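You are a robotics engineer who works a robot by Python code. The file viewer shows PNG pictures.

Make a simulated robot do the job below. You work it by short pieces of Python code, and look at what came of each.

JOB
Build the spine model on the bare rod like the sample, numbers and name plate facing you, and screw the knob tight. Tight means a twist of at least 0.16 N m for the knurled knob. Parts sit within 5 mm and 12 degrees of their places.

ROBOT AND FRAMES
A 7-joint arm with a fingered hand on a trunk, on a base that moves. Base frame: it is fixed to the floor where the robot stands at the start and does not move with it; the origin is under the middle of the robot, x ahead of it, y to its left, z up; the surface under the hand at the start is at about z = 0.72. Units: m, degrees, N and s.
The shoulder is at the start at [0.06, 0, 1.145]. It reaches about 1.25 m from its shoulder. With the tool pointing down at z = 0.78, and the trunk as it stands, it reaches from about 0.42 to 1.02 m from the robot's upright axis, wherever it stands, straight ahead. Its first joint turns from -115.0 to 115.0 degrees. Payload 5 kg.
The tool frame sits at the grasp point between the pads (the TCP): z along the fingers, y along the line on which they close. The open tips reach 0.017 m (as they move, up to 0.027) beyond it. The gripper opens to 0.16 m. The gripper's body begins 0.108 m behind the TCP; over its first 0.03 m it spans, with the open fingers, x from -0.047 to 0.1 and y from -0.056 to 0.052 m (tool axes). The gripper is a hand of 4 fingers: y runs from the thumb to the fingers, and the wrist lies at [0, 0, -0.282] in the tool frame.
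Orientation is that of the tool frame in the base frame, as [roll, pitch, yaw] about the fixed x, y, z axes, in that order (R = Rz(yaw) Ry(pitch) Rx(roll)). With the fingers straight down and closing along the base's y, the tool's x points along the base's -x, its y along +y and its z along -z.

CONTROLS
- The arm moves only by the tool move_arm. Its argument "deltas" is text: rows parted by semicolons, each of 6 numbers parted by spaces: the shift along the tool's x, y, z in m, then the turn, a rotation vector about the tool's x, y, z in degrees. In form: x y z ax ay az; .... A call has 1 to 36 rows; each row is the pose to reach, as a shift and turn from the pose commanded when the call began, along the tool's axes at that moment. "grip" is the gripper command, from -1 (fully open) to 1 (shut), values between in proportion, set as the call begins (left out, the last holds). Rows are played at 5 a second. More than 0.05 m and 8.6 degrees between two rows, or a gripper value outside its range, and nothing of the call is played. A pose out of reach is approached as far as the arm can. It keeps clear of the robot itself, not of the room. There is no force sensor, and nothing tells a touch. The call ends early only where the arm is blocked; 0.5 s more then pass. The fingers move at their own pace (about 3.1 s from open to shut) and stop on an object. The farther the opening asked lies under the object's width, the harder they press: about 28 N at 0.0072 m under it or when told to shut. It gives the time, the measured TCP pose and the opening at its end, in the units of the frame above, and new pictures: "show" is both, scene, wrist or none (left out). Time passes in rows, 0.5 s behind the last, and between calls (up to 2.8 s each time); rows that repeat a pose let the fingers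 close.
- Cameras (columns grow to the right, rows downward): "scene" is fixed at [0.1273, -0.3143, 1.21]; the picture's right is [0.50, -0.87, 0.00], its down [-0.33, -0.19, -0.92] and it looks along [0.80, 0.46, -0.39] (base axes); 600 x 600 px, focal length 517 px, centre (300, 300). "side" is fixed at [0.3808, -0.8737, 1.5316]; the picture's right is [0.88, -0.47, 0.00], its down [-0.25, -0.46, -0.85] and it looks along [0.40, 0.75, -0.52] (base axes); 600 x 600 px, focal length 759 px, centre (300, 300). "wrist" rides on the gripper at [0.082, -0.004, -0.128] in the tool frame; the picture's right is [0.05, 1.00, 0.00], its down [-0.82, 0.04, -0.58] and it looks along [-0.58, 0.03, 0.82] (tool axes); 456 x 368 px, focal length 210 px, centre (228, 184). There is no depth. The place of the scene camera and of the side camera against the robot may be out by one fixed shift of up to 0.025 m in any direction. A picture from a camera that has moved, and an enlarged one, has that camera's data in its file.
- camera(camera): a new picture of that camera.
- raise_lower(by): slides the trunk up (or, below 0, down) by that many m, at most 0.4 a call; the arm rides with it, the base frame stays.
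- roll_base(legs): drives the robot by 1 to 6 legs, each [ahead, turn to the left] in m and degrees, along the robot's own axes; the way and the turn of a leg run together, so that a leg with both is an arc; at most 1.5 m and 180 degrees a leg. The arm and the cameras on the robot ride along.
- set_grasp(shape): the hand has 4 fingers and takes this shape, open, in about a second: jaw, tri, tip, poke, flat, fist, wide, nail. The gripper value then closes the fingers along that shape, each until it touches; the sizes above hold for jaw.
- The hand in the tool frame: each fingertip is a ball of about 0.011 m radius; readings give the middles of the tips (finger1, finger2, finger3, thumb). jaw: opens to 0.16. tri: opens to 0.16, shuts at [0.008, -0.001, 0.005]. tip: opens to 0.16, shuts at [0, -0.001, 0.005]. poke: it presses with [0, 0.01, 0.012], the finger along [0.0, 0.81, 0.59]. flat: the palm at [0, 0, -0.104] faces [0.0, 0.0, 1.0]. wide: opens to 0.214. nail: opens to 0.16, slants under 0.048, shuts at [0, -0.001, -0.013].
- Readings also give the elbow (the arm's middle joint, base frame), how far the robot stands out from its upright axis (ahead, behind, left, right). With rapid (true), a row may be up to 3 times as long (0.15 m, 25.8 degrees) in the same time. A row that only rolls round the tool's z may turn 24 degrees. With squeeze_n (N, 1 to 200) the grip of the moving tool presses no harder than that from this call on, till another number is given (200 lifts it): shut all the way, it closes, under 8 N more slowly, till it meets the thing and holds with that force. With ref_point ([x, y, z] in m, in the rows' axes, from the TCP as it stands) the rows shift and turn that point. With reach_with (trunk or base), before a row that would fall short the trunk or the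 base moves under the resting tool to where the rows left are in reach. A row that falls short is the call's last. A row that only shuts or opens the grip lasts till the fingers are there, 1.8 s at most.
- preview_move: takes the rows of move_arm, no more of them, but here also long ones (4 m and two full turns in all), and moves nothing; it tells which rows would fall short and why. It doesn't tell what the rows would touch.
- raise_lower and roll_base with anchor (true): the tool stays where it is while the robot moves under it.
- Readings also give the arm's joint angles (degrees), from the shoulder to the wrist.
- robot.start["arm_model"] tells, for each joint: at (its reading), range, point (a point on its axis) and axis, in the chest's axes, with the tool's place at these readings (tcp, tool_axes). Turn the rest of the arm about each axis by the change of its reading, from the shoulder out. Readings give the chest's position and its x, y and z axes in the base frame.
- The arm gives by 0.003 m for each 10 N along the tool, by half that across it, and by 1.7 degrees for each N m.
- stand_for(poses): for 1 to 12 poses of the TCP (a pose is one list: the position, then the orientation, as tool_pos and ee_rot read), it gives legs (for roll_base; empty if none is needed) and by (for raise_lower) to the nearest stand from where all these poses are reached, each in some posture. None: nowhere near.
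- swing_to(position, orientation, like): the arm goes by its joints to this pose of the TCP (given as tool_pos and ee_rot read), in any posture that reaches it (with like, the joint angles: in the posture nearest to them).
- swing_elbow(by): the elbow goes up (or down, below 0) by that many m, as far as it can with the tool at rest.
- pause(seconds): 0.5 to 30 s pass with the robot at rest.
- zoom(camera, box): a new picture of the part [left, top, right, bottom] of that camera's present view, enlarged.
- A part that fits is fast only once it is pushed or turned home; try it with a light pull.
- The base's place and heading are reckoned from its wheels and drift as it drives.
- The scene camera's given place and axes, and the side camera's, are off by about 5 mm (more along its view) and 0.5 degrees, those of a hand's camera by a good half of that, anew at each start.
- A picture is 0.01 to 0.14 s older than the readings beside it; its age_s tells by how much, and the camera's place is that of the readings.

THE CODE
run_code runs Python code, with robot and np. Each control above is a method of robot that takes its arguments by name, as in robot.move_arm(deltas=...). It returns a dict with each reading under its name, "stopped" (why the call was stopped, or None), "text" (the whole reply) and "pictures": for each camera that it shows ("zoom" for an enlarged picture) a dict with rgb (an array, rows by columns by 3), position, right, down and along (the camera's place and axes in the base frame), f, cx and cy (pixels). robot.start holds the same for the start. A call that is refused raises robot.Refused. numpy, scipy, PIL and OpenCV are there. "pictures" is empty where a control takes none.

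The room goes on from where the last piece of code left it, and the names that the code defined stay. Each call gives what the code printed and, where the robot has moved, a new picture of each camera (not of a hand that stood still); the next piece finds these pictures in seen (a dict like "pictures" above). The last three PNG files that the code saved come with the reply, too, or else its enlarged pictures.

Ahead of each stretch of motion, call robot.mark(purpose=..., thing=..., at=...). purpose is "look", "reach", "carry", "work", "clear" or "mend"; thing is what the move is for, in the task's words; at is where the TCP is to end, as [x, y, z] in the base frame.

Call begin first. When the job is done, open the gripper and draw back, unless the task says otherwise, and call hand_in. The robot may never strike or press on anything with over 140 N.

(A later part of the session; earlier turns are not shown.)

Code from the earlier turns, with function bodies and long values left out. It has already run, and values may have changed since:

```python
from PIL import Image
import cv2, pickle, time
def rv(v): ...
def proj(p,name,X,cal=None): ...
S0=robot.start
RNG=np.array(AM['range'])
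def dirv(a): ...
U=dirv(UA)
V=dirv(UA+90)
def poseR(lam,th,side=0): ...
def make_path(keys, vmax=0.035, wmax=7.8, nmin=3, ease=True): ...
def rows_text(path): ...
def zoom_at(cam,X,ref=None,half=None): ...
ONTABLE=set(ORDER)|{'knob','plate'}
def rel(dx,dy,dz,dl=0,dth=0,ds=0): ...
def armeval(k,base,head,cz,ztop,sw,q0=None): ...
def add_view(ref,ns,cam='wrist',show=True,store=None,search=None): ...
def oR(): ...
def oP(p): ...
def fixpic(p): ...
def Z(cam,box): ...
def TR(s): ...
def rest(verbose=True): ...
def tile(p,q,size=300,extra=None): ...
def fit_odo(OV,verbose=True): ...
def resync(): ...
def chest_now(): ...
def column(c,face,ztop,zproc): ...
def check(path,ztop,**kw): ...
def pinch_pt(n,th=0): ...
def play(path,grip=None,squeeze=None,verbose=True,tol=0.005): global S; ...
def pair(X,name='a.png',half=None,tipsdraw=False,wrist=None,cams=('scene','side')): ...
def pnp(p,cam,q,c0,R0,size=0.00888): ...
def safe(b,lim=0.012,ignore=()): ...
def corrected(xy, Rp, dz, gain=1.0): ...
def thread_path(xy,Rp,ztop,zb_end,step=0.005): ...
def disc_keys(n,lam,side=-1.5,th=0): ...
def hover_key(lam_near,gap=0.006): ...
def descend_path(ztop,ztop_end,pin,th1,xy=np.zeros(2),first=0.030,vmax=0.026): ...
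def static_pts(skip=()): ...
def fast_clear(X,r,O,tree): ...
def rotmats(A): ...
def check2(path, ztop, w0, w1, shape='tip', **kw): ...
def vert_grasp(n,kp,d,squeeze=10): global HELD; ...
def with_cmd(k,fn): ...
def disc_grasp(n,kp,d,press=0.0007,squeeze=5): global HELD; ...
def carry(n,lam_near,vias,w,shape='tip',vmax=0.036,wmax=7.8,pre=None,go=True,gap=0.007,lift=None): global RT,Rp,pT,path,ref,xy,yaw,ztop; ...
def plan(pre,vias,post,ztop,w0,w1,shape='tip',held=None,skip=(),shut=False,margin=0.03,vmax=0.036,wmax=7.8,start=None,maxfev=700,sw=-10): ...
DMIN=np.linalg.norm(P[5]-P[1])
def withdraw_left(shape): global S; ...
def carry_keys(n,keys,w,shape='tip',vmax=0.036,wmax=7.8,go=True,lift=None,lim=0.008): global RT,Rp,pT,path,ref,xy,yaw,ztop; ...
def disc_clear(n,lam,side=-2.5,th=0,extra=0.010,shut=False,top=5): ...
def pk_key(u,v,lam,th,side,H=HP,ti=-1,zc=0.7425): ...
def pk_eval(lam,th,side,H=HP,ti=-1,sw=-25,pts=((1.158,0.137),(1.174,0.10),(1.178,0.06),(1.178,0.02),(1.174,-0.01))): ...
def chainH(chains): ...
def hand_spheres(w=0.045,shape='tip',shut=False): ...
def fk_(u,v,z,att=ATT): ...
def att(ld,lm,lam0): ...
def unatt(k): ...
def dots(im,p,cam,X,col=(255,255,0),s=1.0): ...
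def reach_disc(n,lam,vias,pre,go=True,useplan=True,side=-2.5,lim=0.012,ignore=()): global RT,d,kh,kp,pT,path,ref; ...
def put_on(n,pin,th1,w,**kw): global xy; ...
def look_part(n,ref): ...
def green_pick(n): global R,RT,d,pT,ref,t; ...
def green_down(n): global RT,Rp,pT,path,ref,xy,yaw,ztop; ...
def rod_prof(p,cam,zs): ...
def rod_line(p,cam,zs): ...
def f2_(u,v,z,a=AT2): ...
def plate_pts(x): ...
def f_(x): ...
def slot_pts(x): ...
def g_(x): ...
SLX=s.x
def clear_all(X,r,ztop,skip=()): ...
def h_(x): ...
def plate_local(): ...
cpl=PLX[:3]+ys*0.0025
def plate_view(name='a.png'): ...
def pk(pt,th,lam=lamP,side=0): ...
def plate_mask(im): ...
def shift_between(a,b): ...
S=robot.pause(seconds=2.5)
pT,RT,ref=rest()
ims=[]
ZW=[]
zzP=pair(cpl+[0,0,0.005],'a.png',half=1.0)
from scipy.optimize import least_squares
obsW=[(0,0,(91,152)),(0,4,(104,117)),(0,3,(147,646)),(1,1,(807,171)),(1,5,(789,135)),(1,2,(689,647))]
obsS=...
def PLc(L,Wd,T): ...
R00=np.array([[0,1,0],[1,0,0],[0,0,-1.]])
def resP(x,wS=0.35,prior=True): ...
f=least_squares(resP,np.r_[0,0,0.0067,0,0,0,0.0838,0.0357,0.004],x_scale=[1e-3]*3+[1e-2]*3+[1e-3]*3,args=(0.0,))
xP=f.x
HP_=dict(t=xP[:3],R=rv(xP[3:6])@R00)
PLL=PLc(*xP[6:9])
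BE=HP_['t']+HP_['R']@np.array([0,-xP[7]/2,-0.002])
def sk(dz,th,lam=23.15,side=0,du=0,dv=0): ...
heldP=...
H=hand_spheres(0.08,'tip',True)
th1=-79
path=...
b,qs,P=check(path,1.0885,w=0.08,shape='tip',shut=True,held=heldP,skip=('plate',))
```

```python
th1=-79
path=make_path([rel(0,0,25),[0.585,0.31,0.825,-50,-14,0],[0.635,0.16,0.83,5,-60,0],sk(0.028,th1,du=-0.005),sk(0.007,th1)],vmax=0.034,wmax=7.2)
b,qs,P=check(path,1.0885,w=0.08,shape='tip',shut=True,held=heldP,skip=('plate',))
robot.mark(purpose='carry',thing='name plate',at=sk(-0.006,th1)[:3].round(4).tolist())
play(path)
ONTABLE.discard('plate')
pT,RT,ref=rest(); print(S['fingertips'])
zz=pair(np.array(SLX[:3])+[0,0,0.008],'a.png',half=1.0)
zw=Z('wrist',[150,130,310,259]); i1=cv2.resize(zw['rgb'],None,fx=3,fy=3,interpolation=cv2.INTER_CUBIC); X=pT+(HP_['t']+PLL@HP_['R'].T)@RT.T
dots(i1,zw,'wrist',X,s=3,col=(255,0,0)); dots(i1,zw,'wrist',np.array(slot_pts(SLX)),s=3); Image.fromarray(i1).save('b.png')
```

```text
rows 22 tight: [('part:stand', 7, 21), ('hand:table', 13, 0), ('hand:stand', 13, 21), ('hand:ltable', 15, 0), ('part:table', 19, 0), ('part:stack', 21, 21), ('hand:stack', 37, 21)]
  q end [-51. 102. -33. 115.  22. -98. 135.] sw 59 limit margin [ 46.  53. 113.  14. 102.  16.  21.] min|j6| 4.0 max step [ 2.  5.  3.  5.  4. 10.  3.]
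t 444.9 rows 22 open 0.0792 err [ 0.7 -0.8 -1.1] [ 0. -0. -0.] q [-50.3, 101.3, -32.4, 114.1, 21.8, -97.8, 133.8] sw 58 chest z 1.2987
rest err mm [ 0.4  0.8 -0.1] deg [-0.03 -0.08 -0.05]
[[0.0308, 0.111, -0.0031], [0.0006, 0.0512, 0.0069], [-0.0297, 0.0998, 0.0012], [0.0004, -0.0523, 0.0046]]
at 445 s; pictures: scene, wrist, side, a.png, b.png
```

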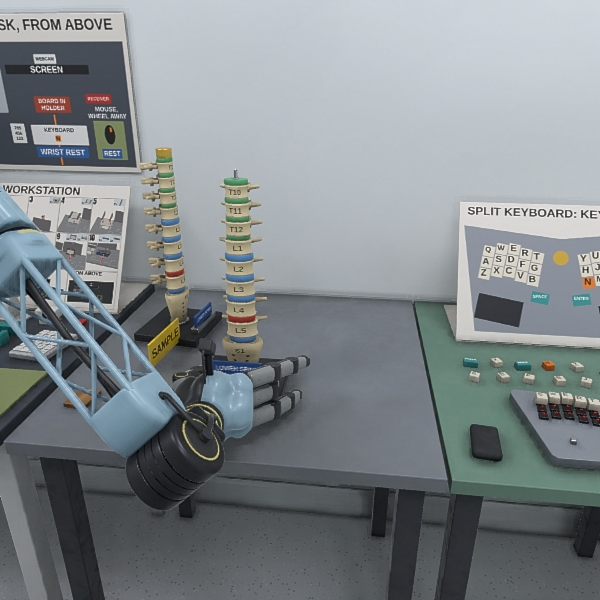

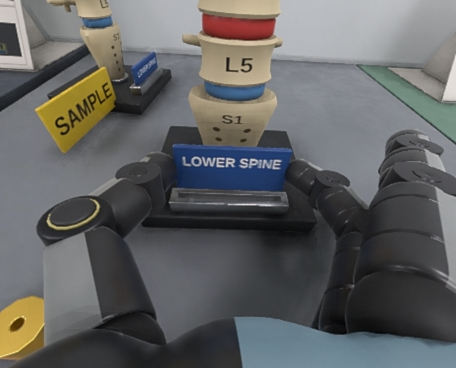

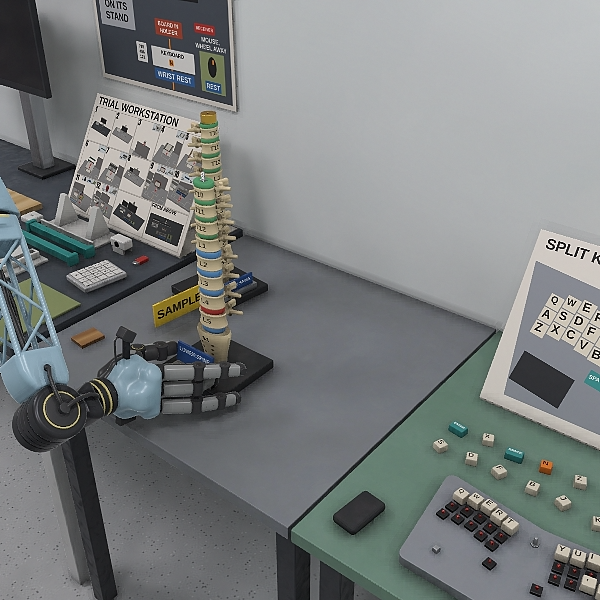

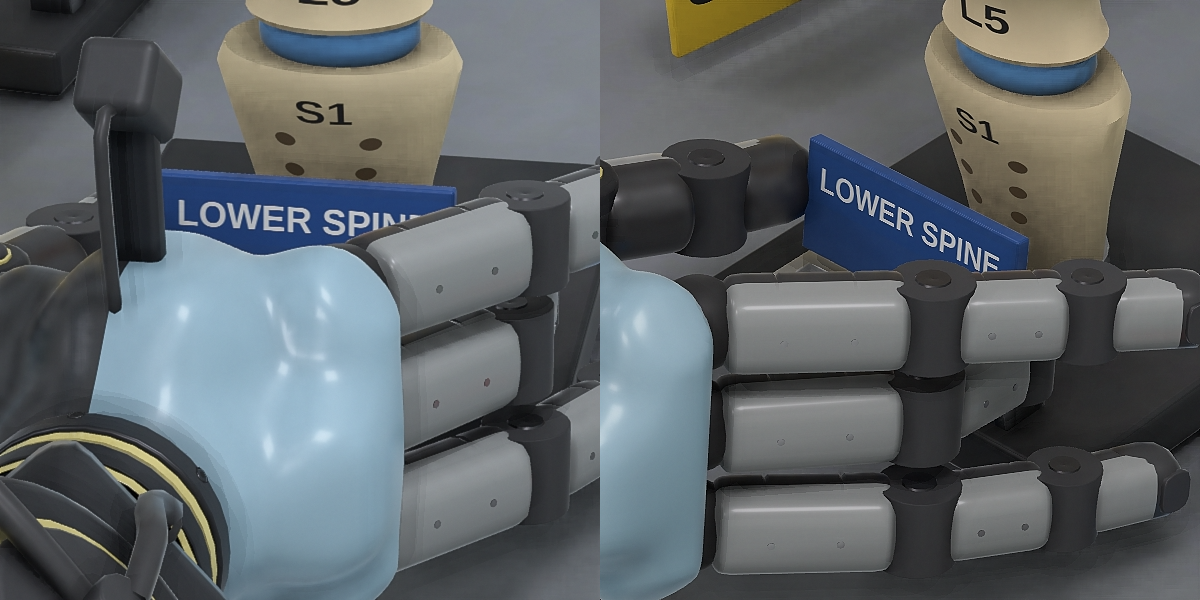

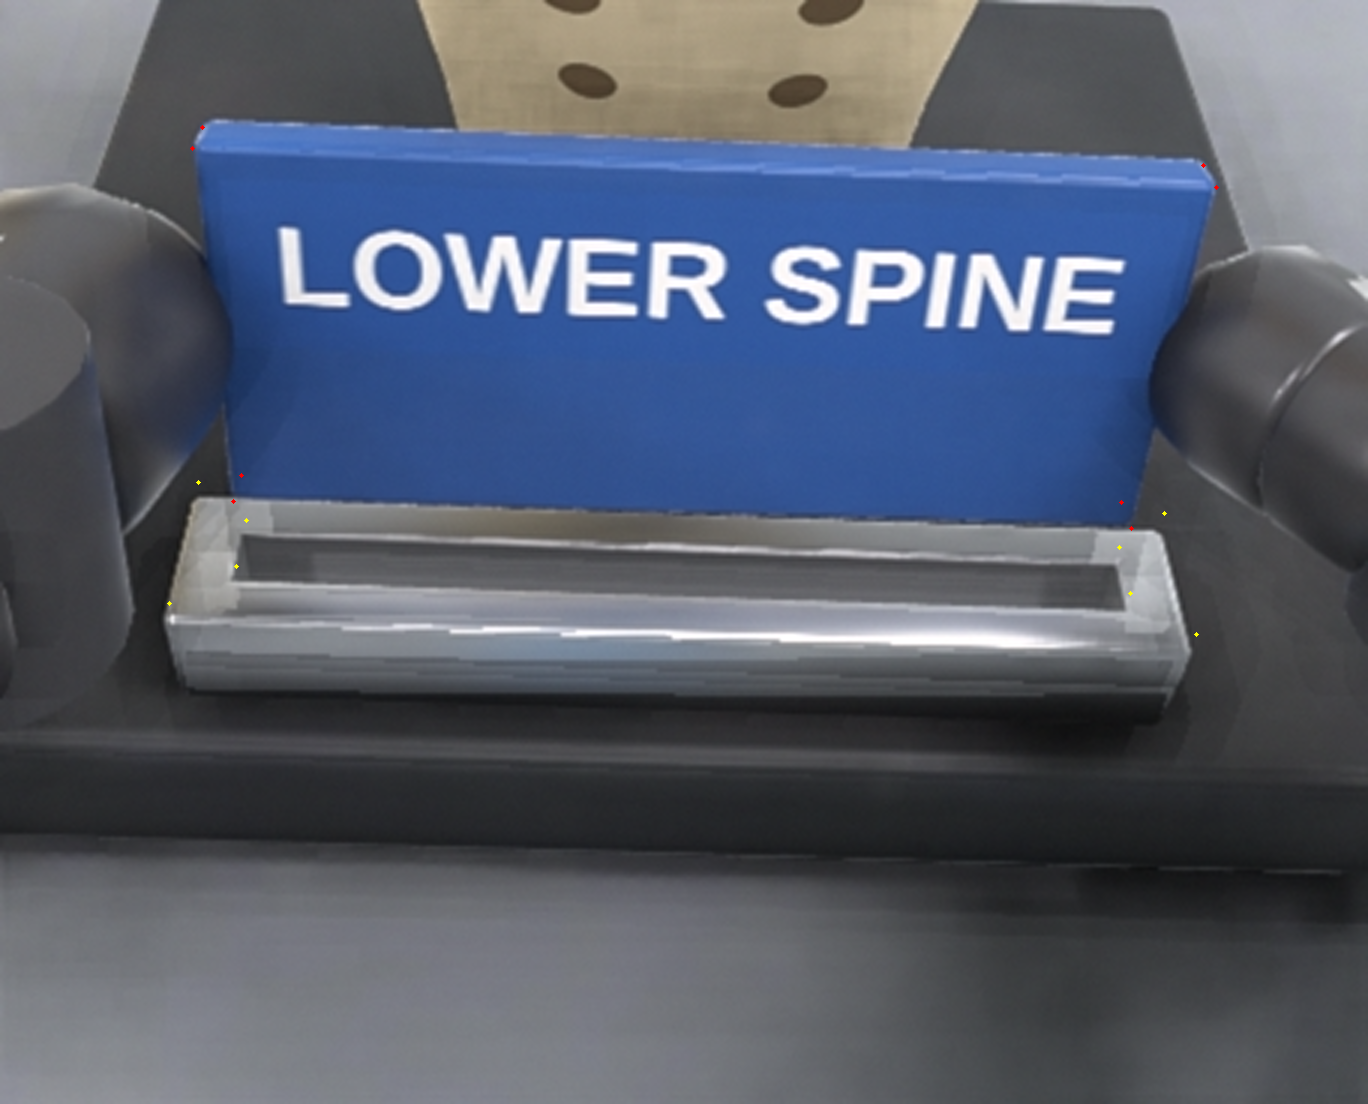

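```python
ZW=[];ims=[]
for box in ([160,160,236,221],[225,163,301,224]):
    z_=Z('wrist',box); ZW.append(z_); ims.append(cv2.resize(z_['rgb'],None,fx=2,fy=2,interpolation=cv2.INTER_CUBIC))
Image.fromarray(np.hstack(ims)).save('b.png')
X=pT+(HP_['t']+PLL@HP_['R'].T)@RT.T
zs=zoom_at('side',X[3]+[0,0,0.008],S0['pictures']['side'],0.5); i1=cv2.resize(zs['rgb'],None,fx=2,fy=2,interpolation=cv2.INTER_CUBIC)
dots(i1,zs,'side',X,s=2,col=(255,0,0)); dots(i1,zs,'side',np.array(slot_pts(SLX)),s=2); Image.fromarray(i1).save('a.png')
print((proj(zs,'side',X)*2).round(0).tolist()); print((proj(zs,'side',np.array(slot_pts(SLX)))*2).round(0).tolist())
for z_ in ZW: print((proj(z_,'wrist',X)*2).round(0).tolist(),(proj(z_,'wrist',np.array(slot_pts(SLX)))*2).round(0).tolist())
```

```text
[[650.0, 277.0], [1482.0, 701.0], [1448.0, 1147.0], [626.0, 712.0], [692.0, 261.0], [1523.0, 683.0], [1488.0, 1128.0], [667.0, 695.0]]
[[615.0, 801.0], [673.0, 764.0], [1510.0, 1210.0], [1452.0, 1249.0], [516.0, 804.0], [669.0, 707.0], [1612.0, 1207.0], [1459.0, 1311.0]]
[[150.0, -150.0], [1588.0, -96.0], [1467.0, 383.0], [208.0, 345.0], [164.0, -180.0], [1570.0, -127.0], [1454.0, 347.0], [219.0, 309.0]] [[212.0, 436.0], [225.0, 371.0], [1452.0, 410.0], [1467.0, 474.0], [117.0, 489.0], [158.0, 318.0], [1515.0, 362.0], [1559.0, 531.0]]
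[[-630.0, -186.0], [808.0, -132.0], [687.0, 347.0], [-572.0, 309.0], [-616.0, -216.0], [790.0, -163.0], [674.0, 311.0], [-561.0, 273.0]] [[-568.0, 400.0], [-555.0, 335.0], [672.0, 374.0], [687.0, 438.0], [-663.0, 453.0], [-622.0, 282.0], [735.0, 326.0], [779.0, 495.0]]
at 445 s; pictures: b.png, a.png
```

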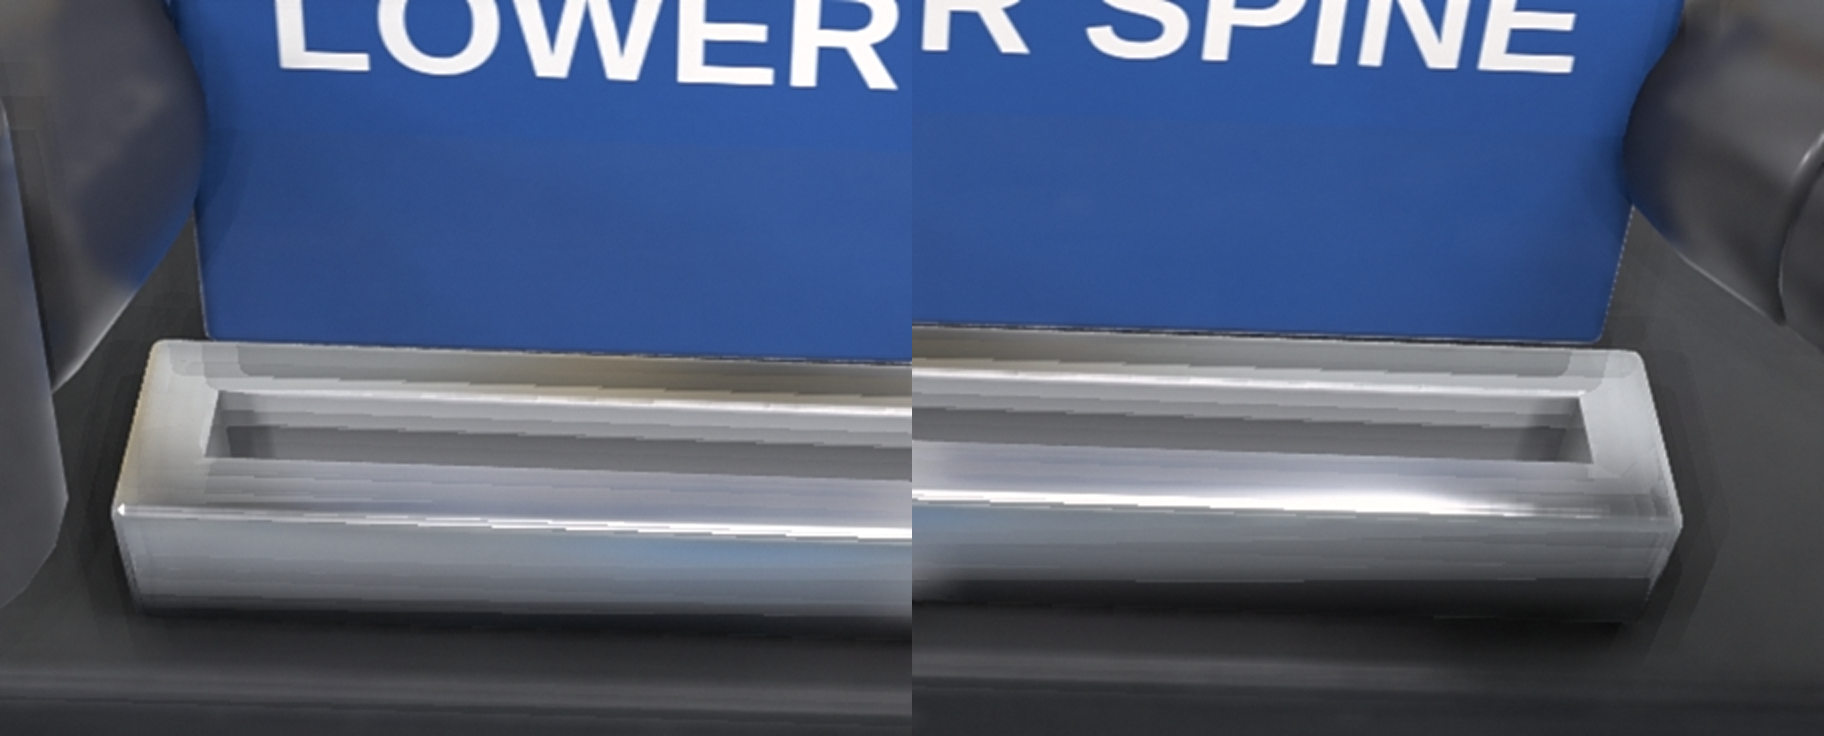

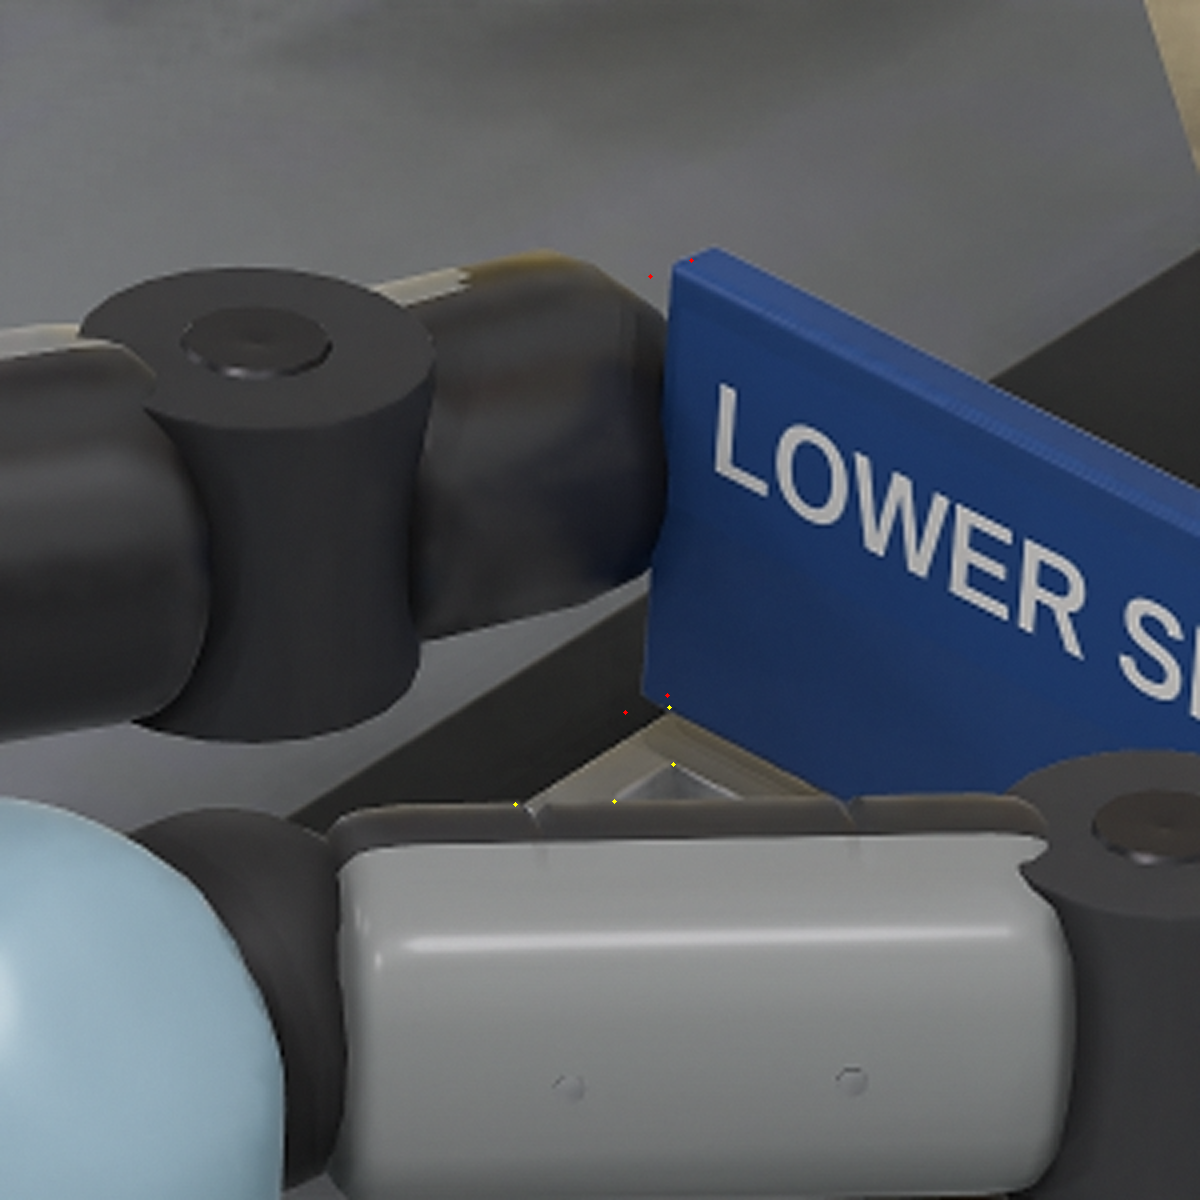

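```python
oW=[(0,0,(204,457)),(0,1,(219,390)),(1,2,(668,396)),(1,3,(680,463))]
oS=[(0,(672,265)),(4,(716,247)),(3,(642,693))]
def resD(x):
    dR=rv(x[3:6]); c=np.array(SLX[:3]); sl=SLX.copy(); sl[4]=x[6]; sl[5]=x[7]; SP=np.array(slot_pts(sl))
    SPt=c+(SP-x[:3]-c)@dR      # slot as seen from the nominal tool pose
    Xp=c+x[:3]+(X-c)@dR.T; r=[]
    for i,j,uv in oW: r+=list((proj(ZW[i],'wrist',SPt[j])[0]*2-uv)/2)
    for j,uv in oS: r+=list((proj(zs,'side',Xp[j])[0]*2-uv)/4)
    r+=list(x[3:6]/np.radians(0.4))+[(x[6]-0.0856)/0.0003,(x[7]-0.0059)/0.0002]
    return np.array(r)
f=least_squares(resD,np.r_[np.zeros(6),0.0856,0.0059],x_scale=[1e-3]*3+[1e-2]*3+[1e-3]*2); d=f.x[:3]
print('tool true-read: u,v,z mm',(np.array([d@U,d@V,d[2]])*1000).round(2),'rot u,v,z',np.degrees([f.x[3:6]@U,f.x[3:6]@V,f.x[5]]).round(2),f.x[6:],f.fun.round(1))
be=pT+RT@BE+d-SLX[:3]; print('bottom edge rel slot',(np.array([be@U,be@V,be[2]])*1000).round(2))
c=np.array(SLX[:3]); Xp=c+d+(X-c)@rv(f.x[3:6]).T
for j in (3,7,2,6): e=Xp[j]-c; print(j,(np.array([e@dirv(SLX[3]),e@dirv(SLX[3]+90),e[2]])*1000).round(2))
```

```text
tool true-read: u,v,z mm [ 1.5  -0.45  0.58] rot u,v,z [0.07 0.41 0.25] [0.0854 0.0059] [-0.1  0.3 -0.4  0.5 -0.6  0.   0.8 -0.3 -0.3 -0.6 -1.  -0.   0.3  1.5 -0.2  1.   0.6 -0.7  0.1]
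bottom edge rel slot [2.24 0.1  7.52]
3 [ 0.12 41.98  7.89]
7 [ 4.13 42.    7.1 ]
2 [  0.53 -41.82   7.92]
6 [  4.55 -41.8    7.13]
at 445 s; pictures: none, as the robot has not moved
```

```python
DP=d.copy()
mv=-2.0*U
play(make_path([rel(mv[0],mv[1],-5.8,-0.25)],nmin=3))
pT,RT,ref=rest()
def plate_look():
    global ZW,X,zs
    ZW=[];ims=[]
    for box in ([160,160,236,221],[225,163,301,224]):
        z_=Z('wrist',box); ZW.append(z_); ims.append(cv2.resize(z_['rgb'],None,fx=2,fy=2,interpolation=cv2.INTER_CUBIC))
    Image.fromarray(np.hstack(ims)).save('b.png')
    X=pT+(HP_['t']+PLL@HP_['R'].T)@RT.T
    zs=zoom_at('side',X[3]+[0,0,0.008],S0['pictures']['side'],0.5); i1=cv2.resize(zs['rgb'],None,fx=2,fy=2,interpolation=cv2.INTER_CUBIC)
    dots(i1,zs,'side',X,s=2,col=(255,0,0)); dots(i1,zs,'side',np.array(slot_pts(SLX)),s=2); Image.fromarray(i1).save('a.png')
    print((proj(zs,'side',X)*2).round(0).tolist())
    for z_ in ZW: print((proj(z_,'wrist',np.array(slot_pts(SLX))[:4]-DP)*2).round(0).tolist())
    be=pT+RT@BE+DP-SLX[:3]; print('bottom edge rel slot',(np.array([be@U,be@V,be[2]])*1000).round(2))
plate_look()
```

```text
t 445.8 rows 3 open 0.0792 err [ 2.9 -0.2 -0.1] [-0.1  0.2  0.1] q [-50.1, 101.7, -32.1, 113.7, 22.0, -97.9, 133.5] sw 58 chest z 1.2987
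rest err mm [ 0.5  1.2 -1. ] deg [-0.03  0.04  0.24]
[[638.0, 267.0], [1468.0, 693.0], [1433.0, 1137.0], [613.0, 700.0], [679.0, 250.0], [1509.0, 675.0], [1474.0, 1119.0], [654.0, 683.0]]
[[199.0, 372.0], [213.0, 307.0], [1470.0, 347.0], [1486.0, 412.0]]
[[-581.0, 336.0], [-567.0, 271.0], [690.0, 311.0], [706.0, 376.0]]
bottom edge rel slot [0.43 0.4  0.8 ]
at 446 s; pictures: scene, wrist, side, b.png, a.png
```

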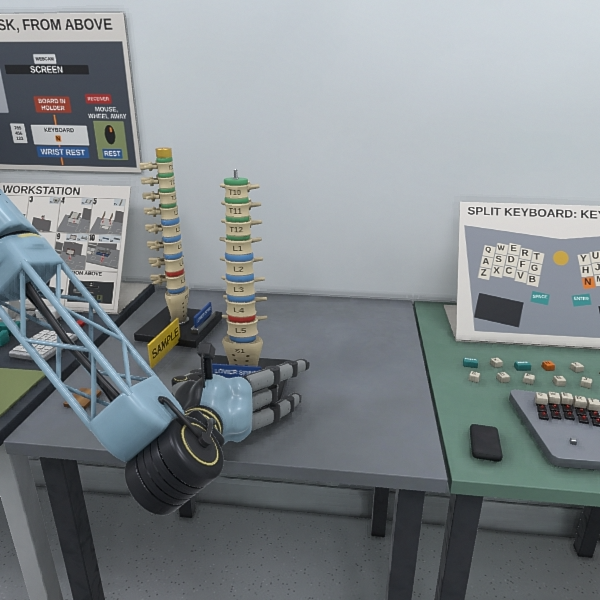

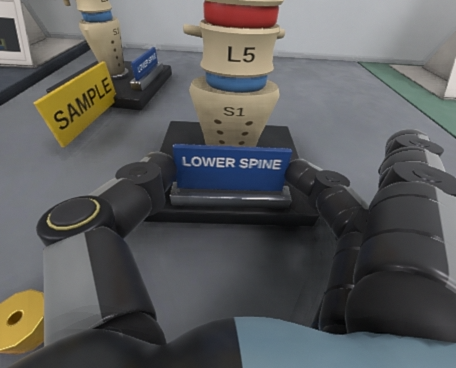

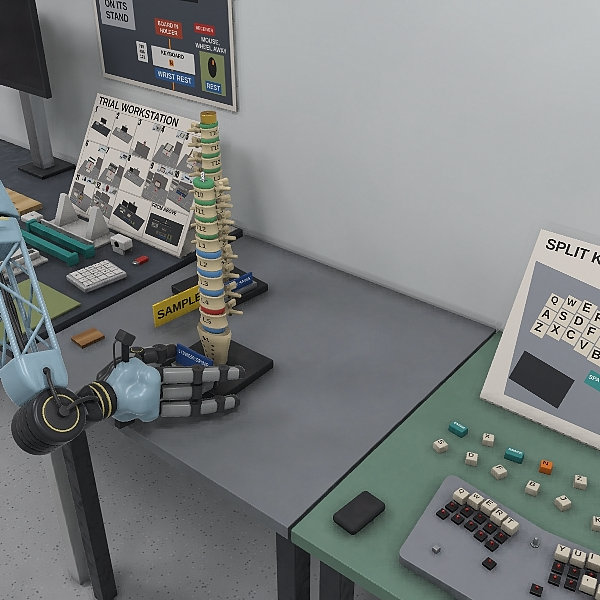

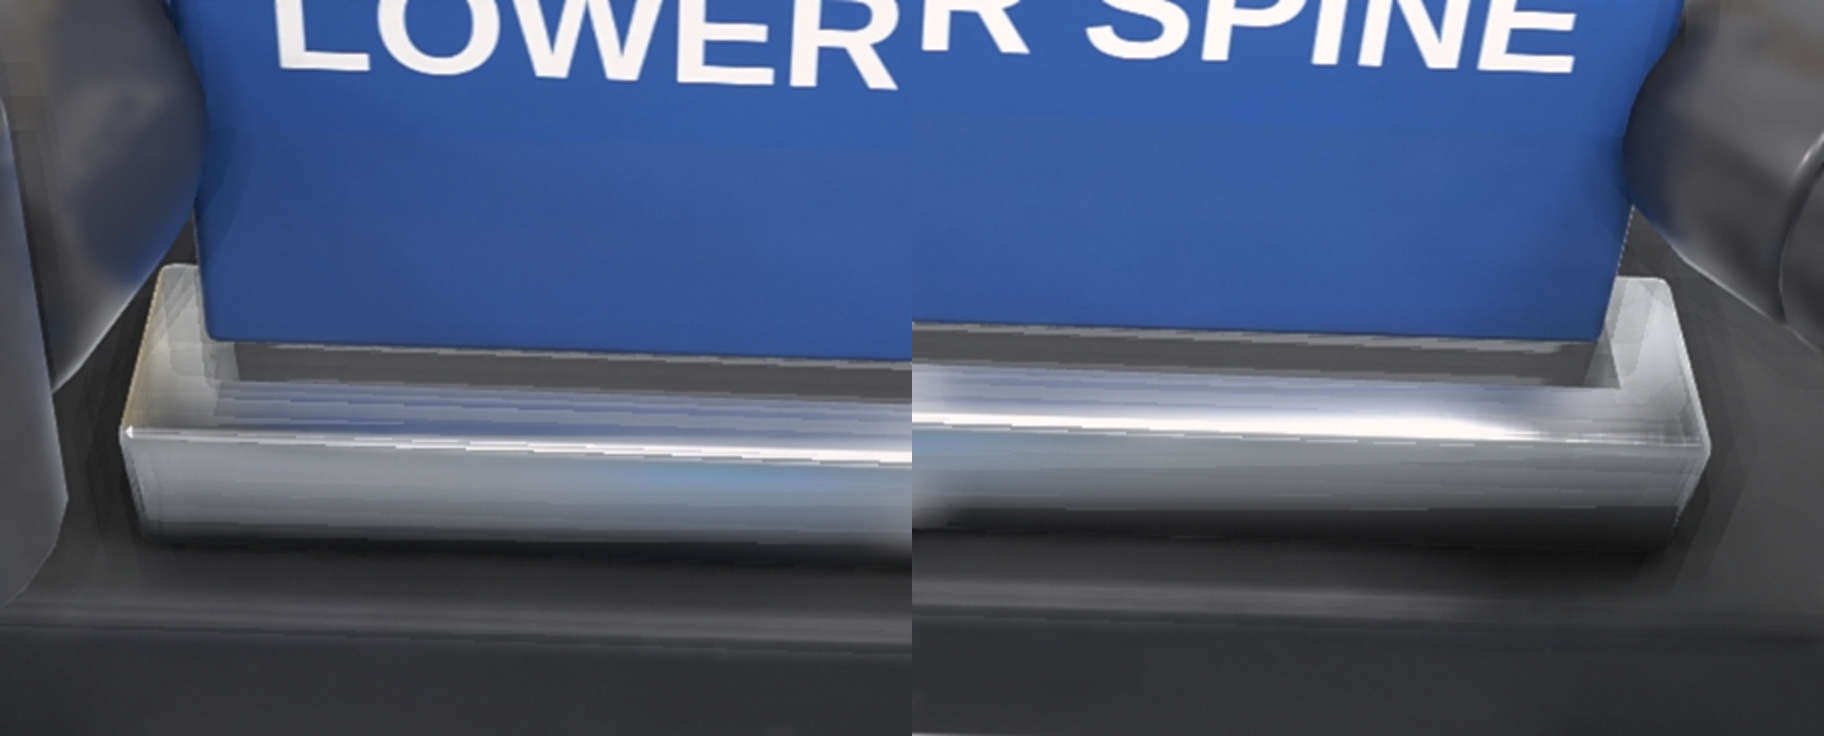

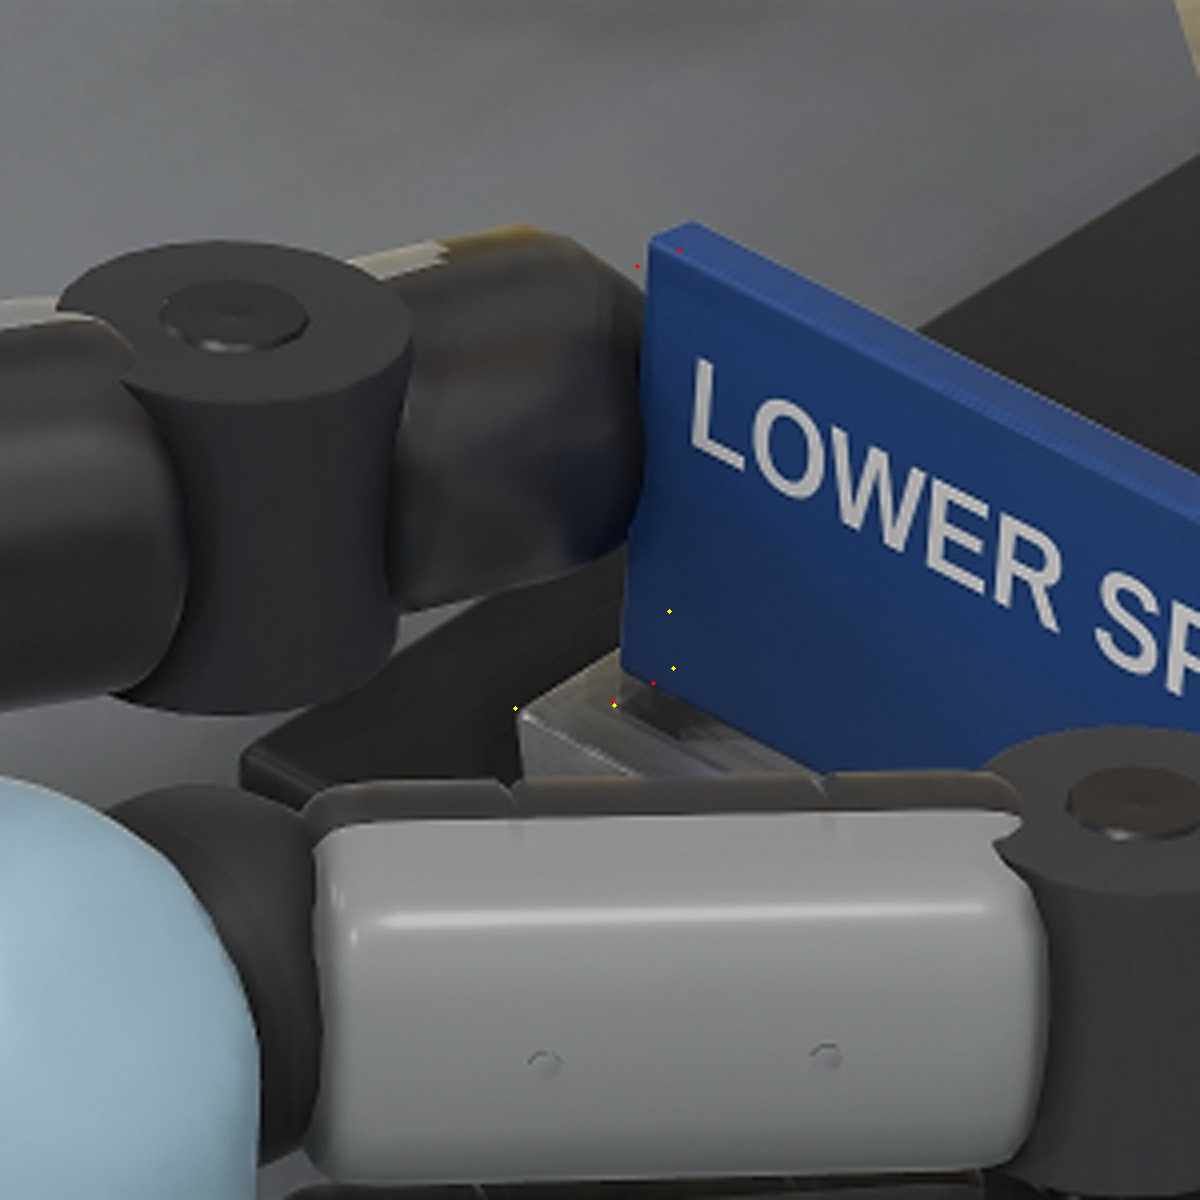

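```python
oW=[(0,0,(215,380)),(0,4,(119,431)),(0,5,(160,264)),(1,3,(707,388)),(1,7,(800,446)),(1,6,(756,279))]
oS=[(0,(649,240)),(4,(694,221)),(3,(620,668))]
def resD(x):
    dR=rv(x[3:6]); c=np.array(SLX[:3]); sl=SLX.copy(); sl[4]=x[6]; sl[5]=x[7]; sl[6]=x[8]; sl[7]=x[9]; SP=np.array(slot_pts(sl))
    SPt=c+(SP-x[:3]-c)@dR; Xp=c+x[:3]+(X-c)@dR.T; r=[]
    for i,j,uv in oW: r+=list((proj(ZW[i],'wrist',SPt[j])[0]*2-uv)/2)
    for j,uv in oS: r+=list((proj(zs,'side',Xp[j])[0]*2-uv)/4)
    r+=list(x[3:6]/np.radians(0.4))+[(x[6]-0.0854)/0.0002,(x[7]-0.0059)/0.0002,(x[8]-0.0958)/0.0005,(x[9]-0.0153)/0.0005]
    return np.array(r)
f=least_squares(resD,np.r_[np.zeros(6),0.0856,0.0059,0.096,0.0153],x_scale=[1e-3]*3+[1e-2]*3+[1e-3]*4); d=f.x[:3]
print('tool true-read: u,v,z mm',(np.array([d@U,d@V,d[2]])*1000).round(2),'rot u,v,z',np.degrees([f.x[3:6]@U,f.x[3:6]@V,f.x[5]]).round(2),f.x[6:],f.fun.round(1))
c=np.array(SLX[:3]); Xp=c+d+(X-c)@rv(f.x[3:6]).T
for j in (3,7,2,6): e=Xp[j]-c; print(j,(np.array([e@dirv(SLX[3]),e@dirv(SLX[3]+90),e[2]])*1000).round(2))
```

```text
tool true-read: u,v,z mm [1.38 0.18 1.8 ] rot u,v,z [-0.1   0.3   0.19] [0.0852 0.0058 0.0959 0.015 ] [-0.7  0.3 -0.1  0.3  0.2  0.   0.3  0.5  0.1 -0.4 -0.1 -0.4 -0.3 -0.7 -1.2  0.1  0.4  1.1 -0.5  0.6  0.5 -0.8 -0.6  0.3 -0.5]
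3 [-1.84 42.91  2.3 ]
7 [ 2.17 42.93  1.51]
2 [ -1.46 -40.89   2.52]
6 [  2.56 -40.87   1.73]
at 446 s; pictures: none, as the robot has not moved
```

```python
DP=d.copy()
def ruv(du,dv,dz,dl=0,dth=0,ds=0):
    m=du*U+dv*V; return rel(m[0],m[1],dz,dl,dth,ds)
play(np.array([ruv(-0.4,-1.2,-0.3,-0.1),ruv(-0.4,-1.2,-1.0,-0.1),ruv(-0.5,-1.1,-2.8,-0.1),ruv(-0.6,-1.1,-4.8,-0.1)]))
pT,RT,ref=rest(); plate_look()
```

```text
t 446.9 rows 4 open 0.0791 err [0.8 0.7 1. ] [-0.1  0.1  0.3] q [-49.9, 102.1, -31.8, 113.2, 22.1, -97.9, 133.3] sw 58 chest z 1.2987
rest err mm [-0.3  1.4 -0.1] deg [-0.05  0.02  0.27]
[[635.0, 273.0], [1464.0, 701.0], [1429.0, 1144.0], [610.0, 706.0], [677.0, 256.0], [1505.0, 683.0], [1470.0, 1125.0], [652.0, 689.0]]
[[199.0, 330.0], [213.0, 265.0], [1477.0, 306.0], [1493.0, 371.0]]
[[-581.0, 294.0], [-567.0, 229.0], [697.0, 270.0], [713.0, 335.0]]
bottom edge rel slot [-0.92  0.49 -1.87]
at 447 s; pictures: scene, wrist, side, b.png, a.png
```

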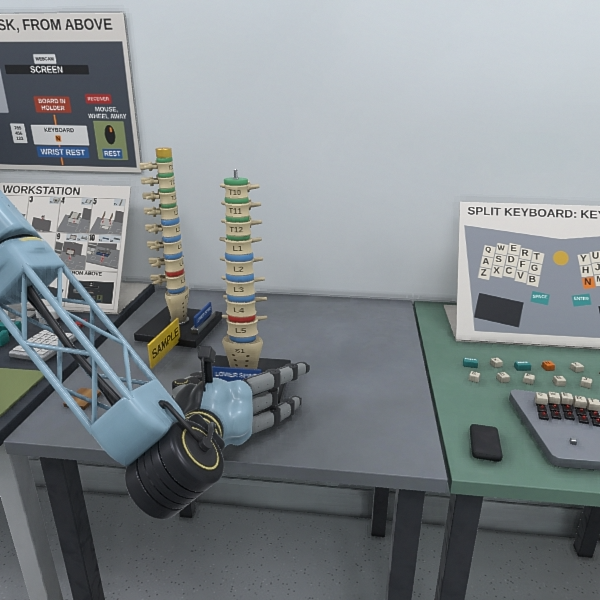

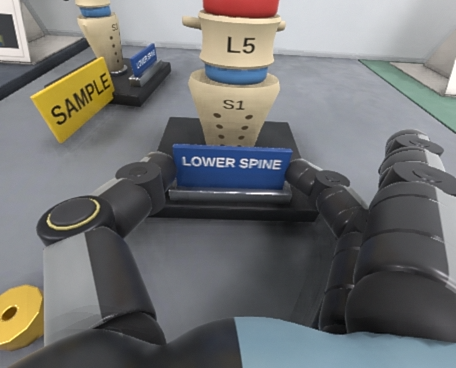

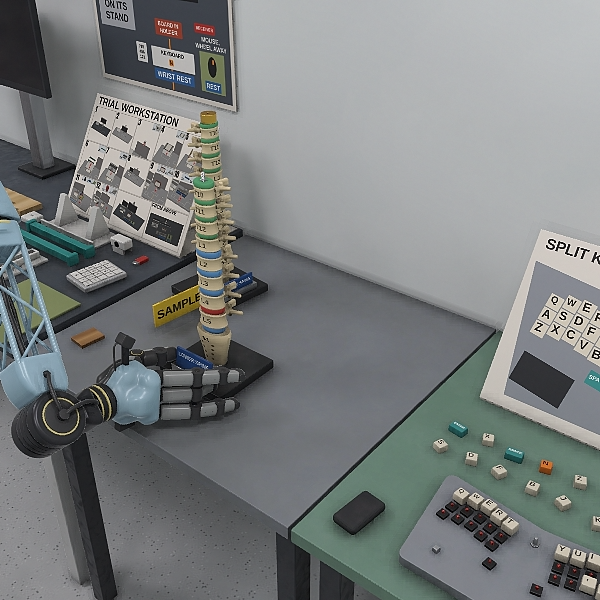

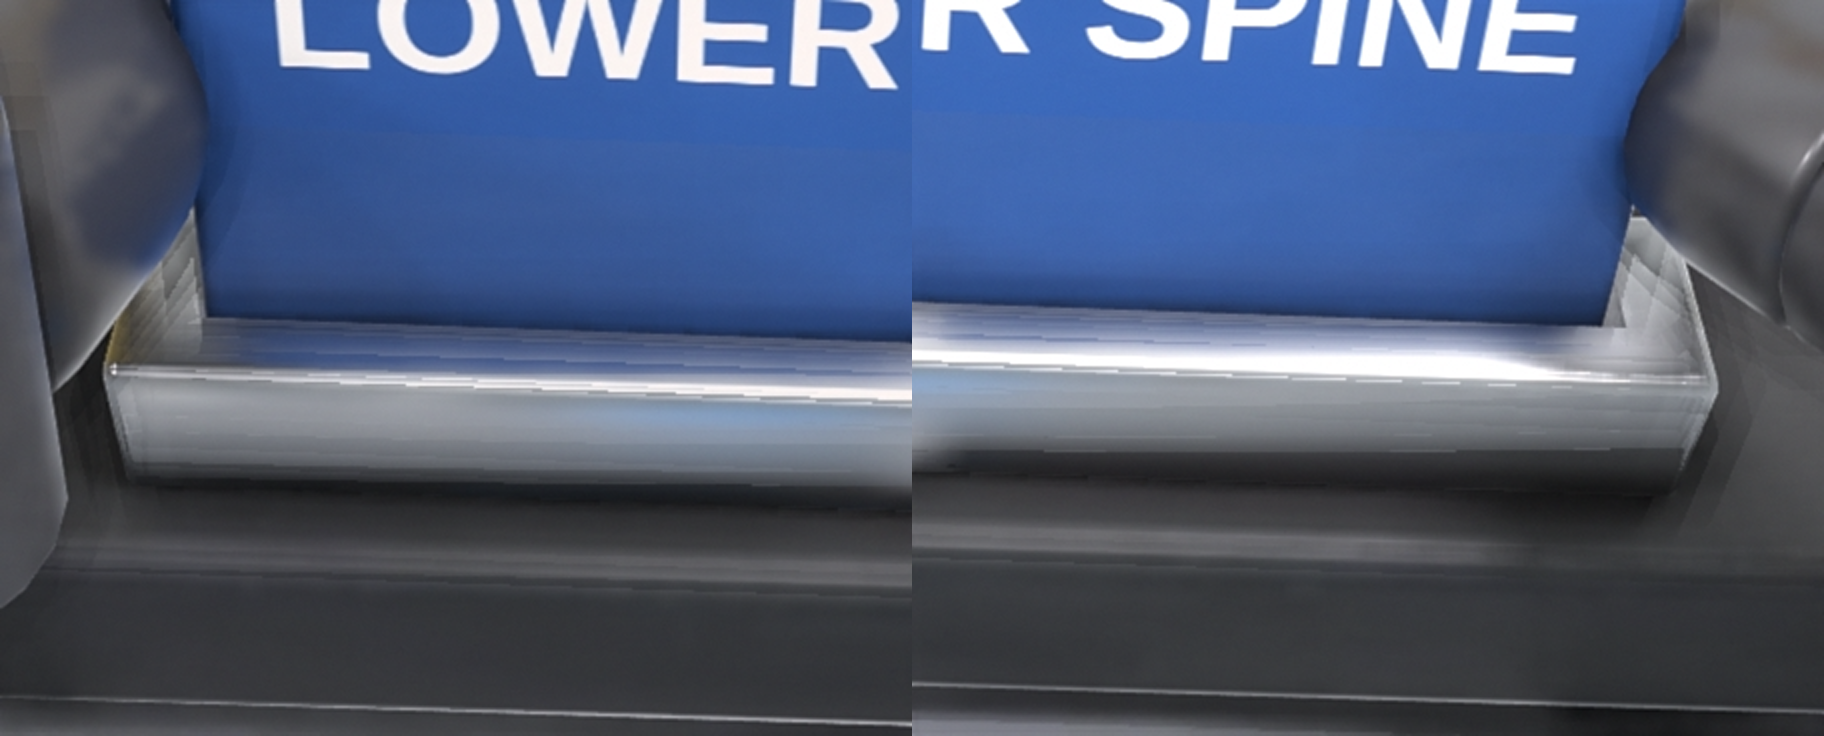

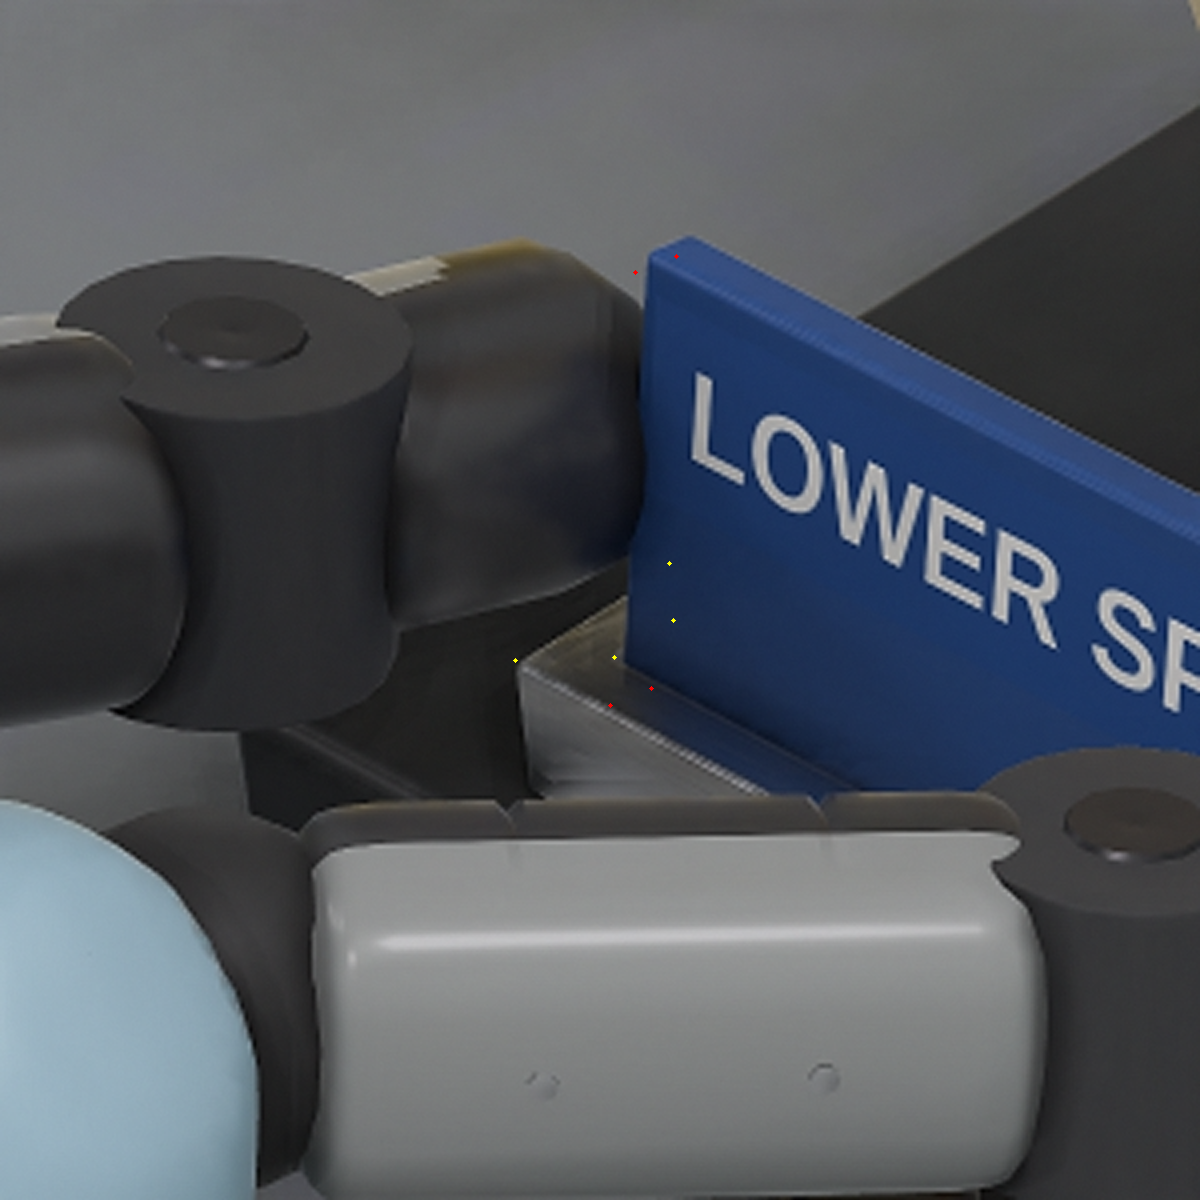

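```python
robot.mark(purpose='work',thing='name plate',at=ruv(-0.3,-0.3,-4)[:3].round(4).tolist())
play(np.array([ruv(-0.1,-0.3,-2.0),ruv(-0.3,-0.3,-4.0)]))
pT,RT,ref=rest(); plate_look()
```

```text
t 447.6 rows 2 open 0.0791 err [-0.6  0.5  1.4] [ 0.  -0.  -0.1] q [-48.6, 101.6, -30.7, 112.9, 21.3, -98.5, 131.7] sw 56 chest z 1.2985
rest err mm [-0.7  0.9  0.9] deg [-0.05 -0.05  0.06]
[[637.0, 268.0], [1462.0, 699.0], [1428.0, 1141.0], [613.0, 700.0], [679.0, 252.0], [1503.0, 681.0], [1468.0, 1123.0], [654.0, 683.0]]
[[184.0, 288.0], [199.0, 224.0], [1475.0, 263.0], [1491.0, 327.0]]
[[-596.0, 252.0], [-581.0, 188.0], [695.0, 227.0], [711.0, 291.0]]
bottom edge rel slot [-1.86 -0.19 -4.93]
at 448 s; pictures: scene, wrist, side, b.png, a.png
```

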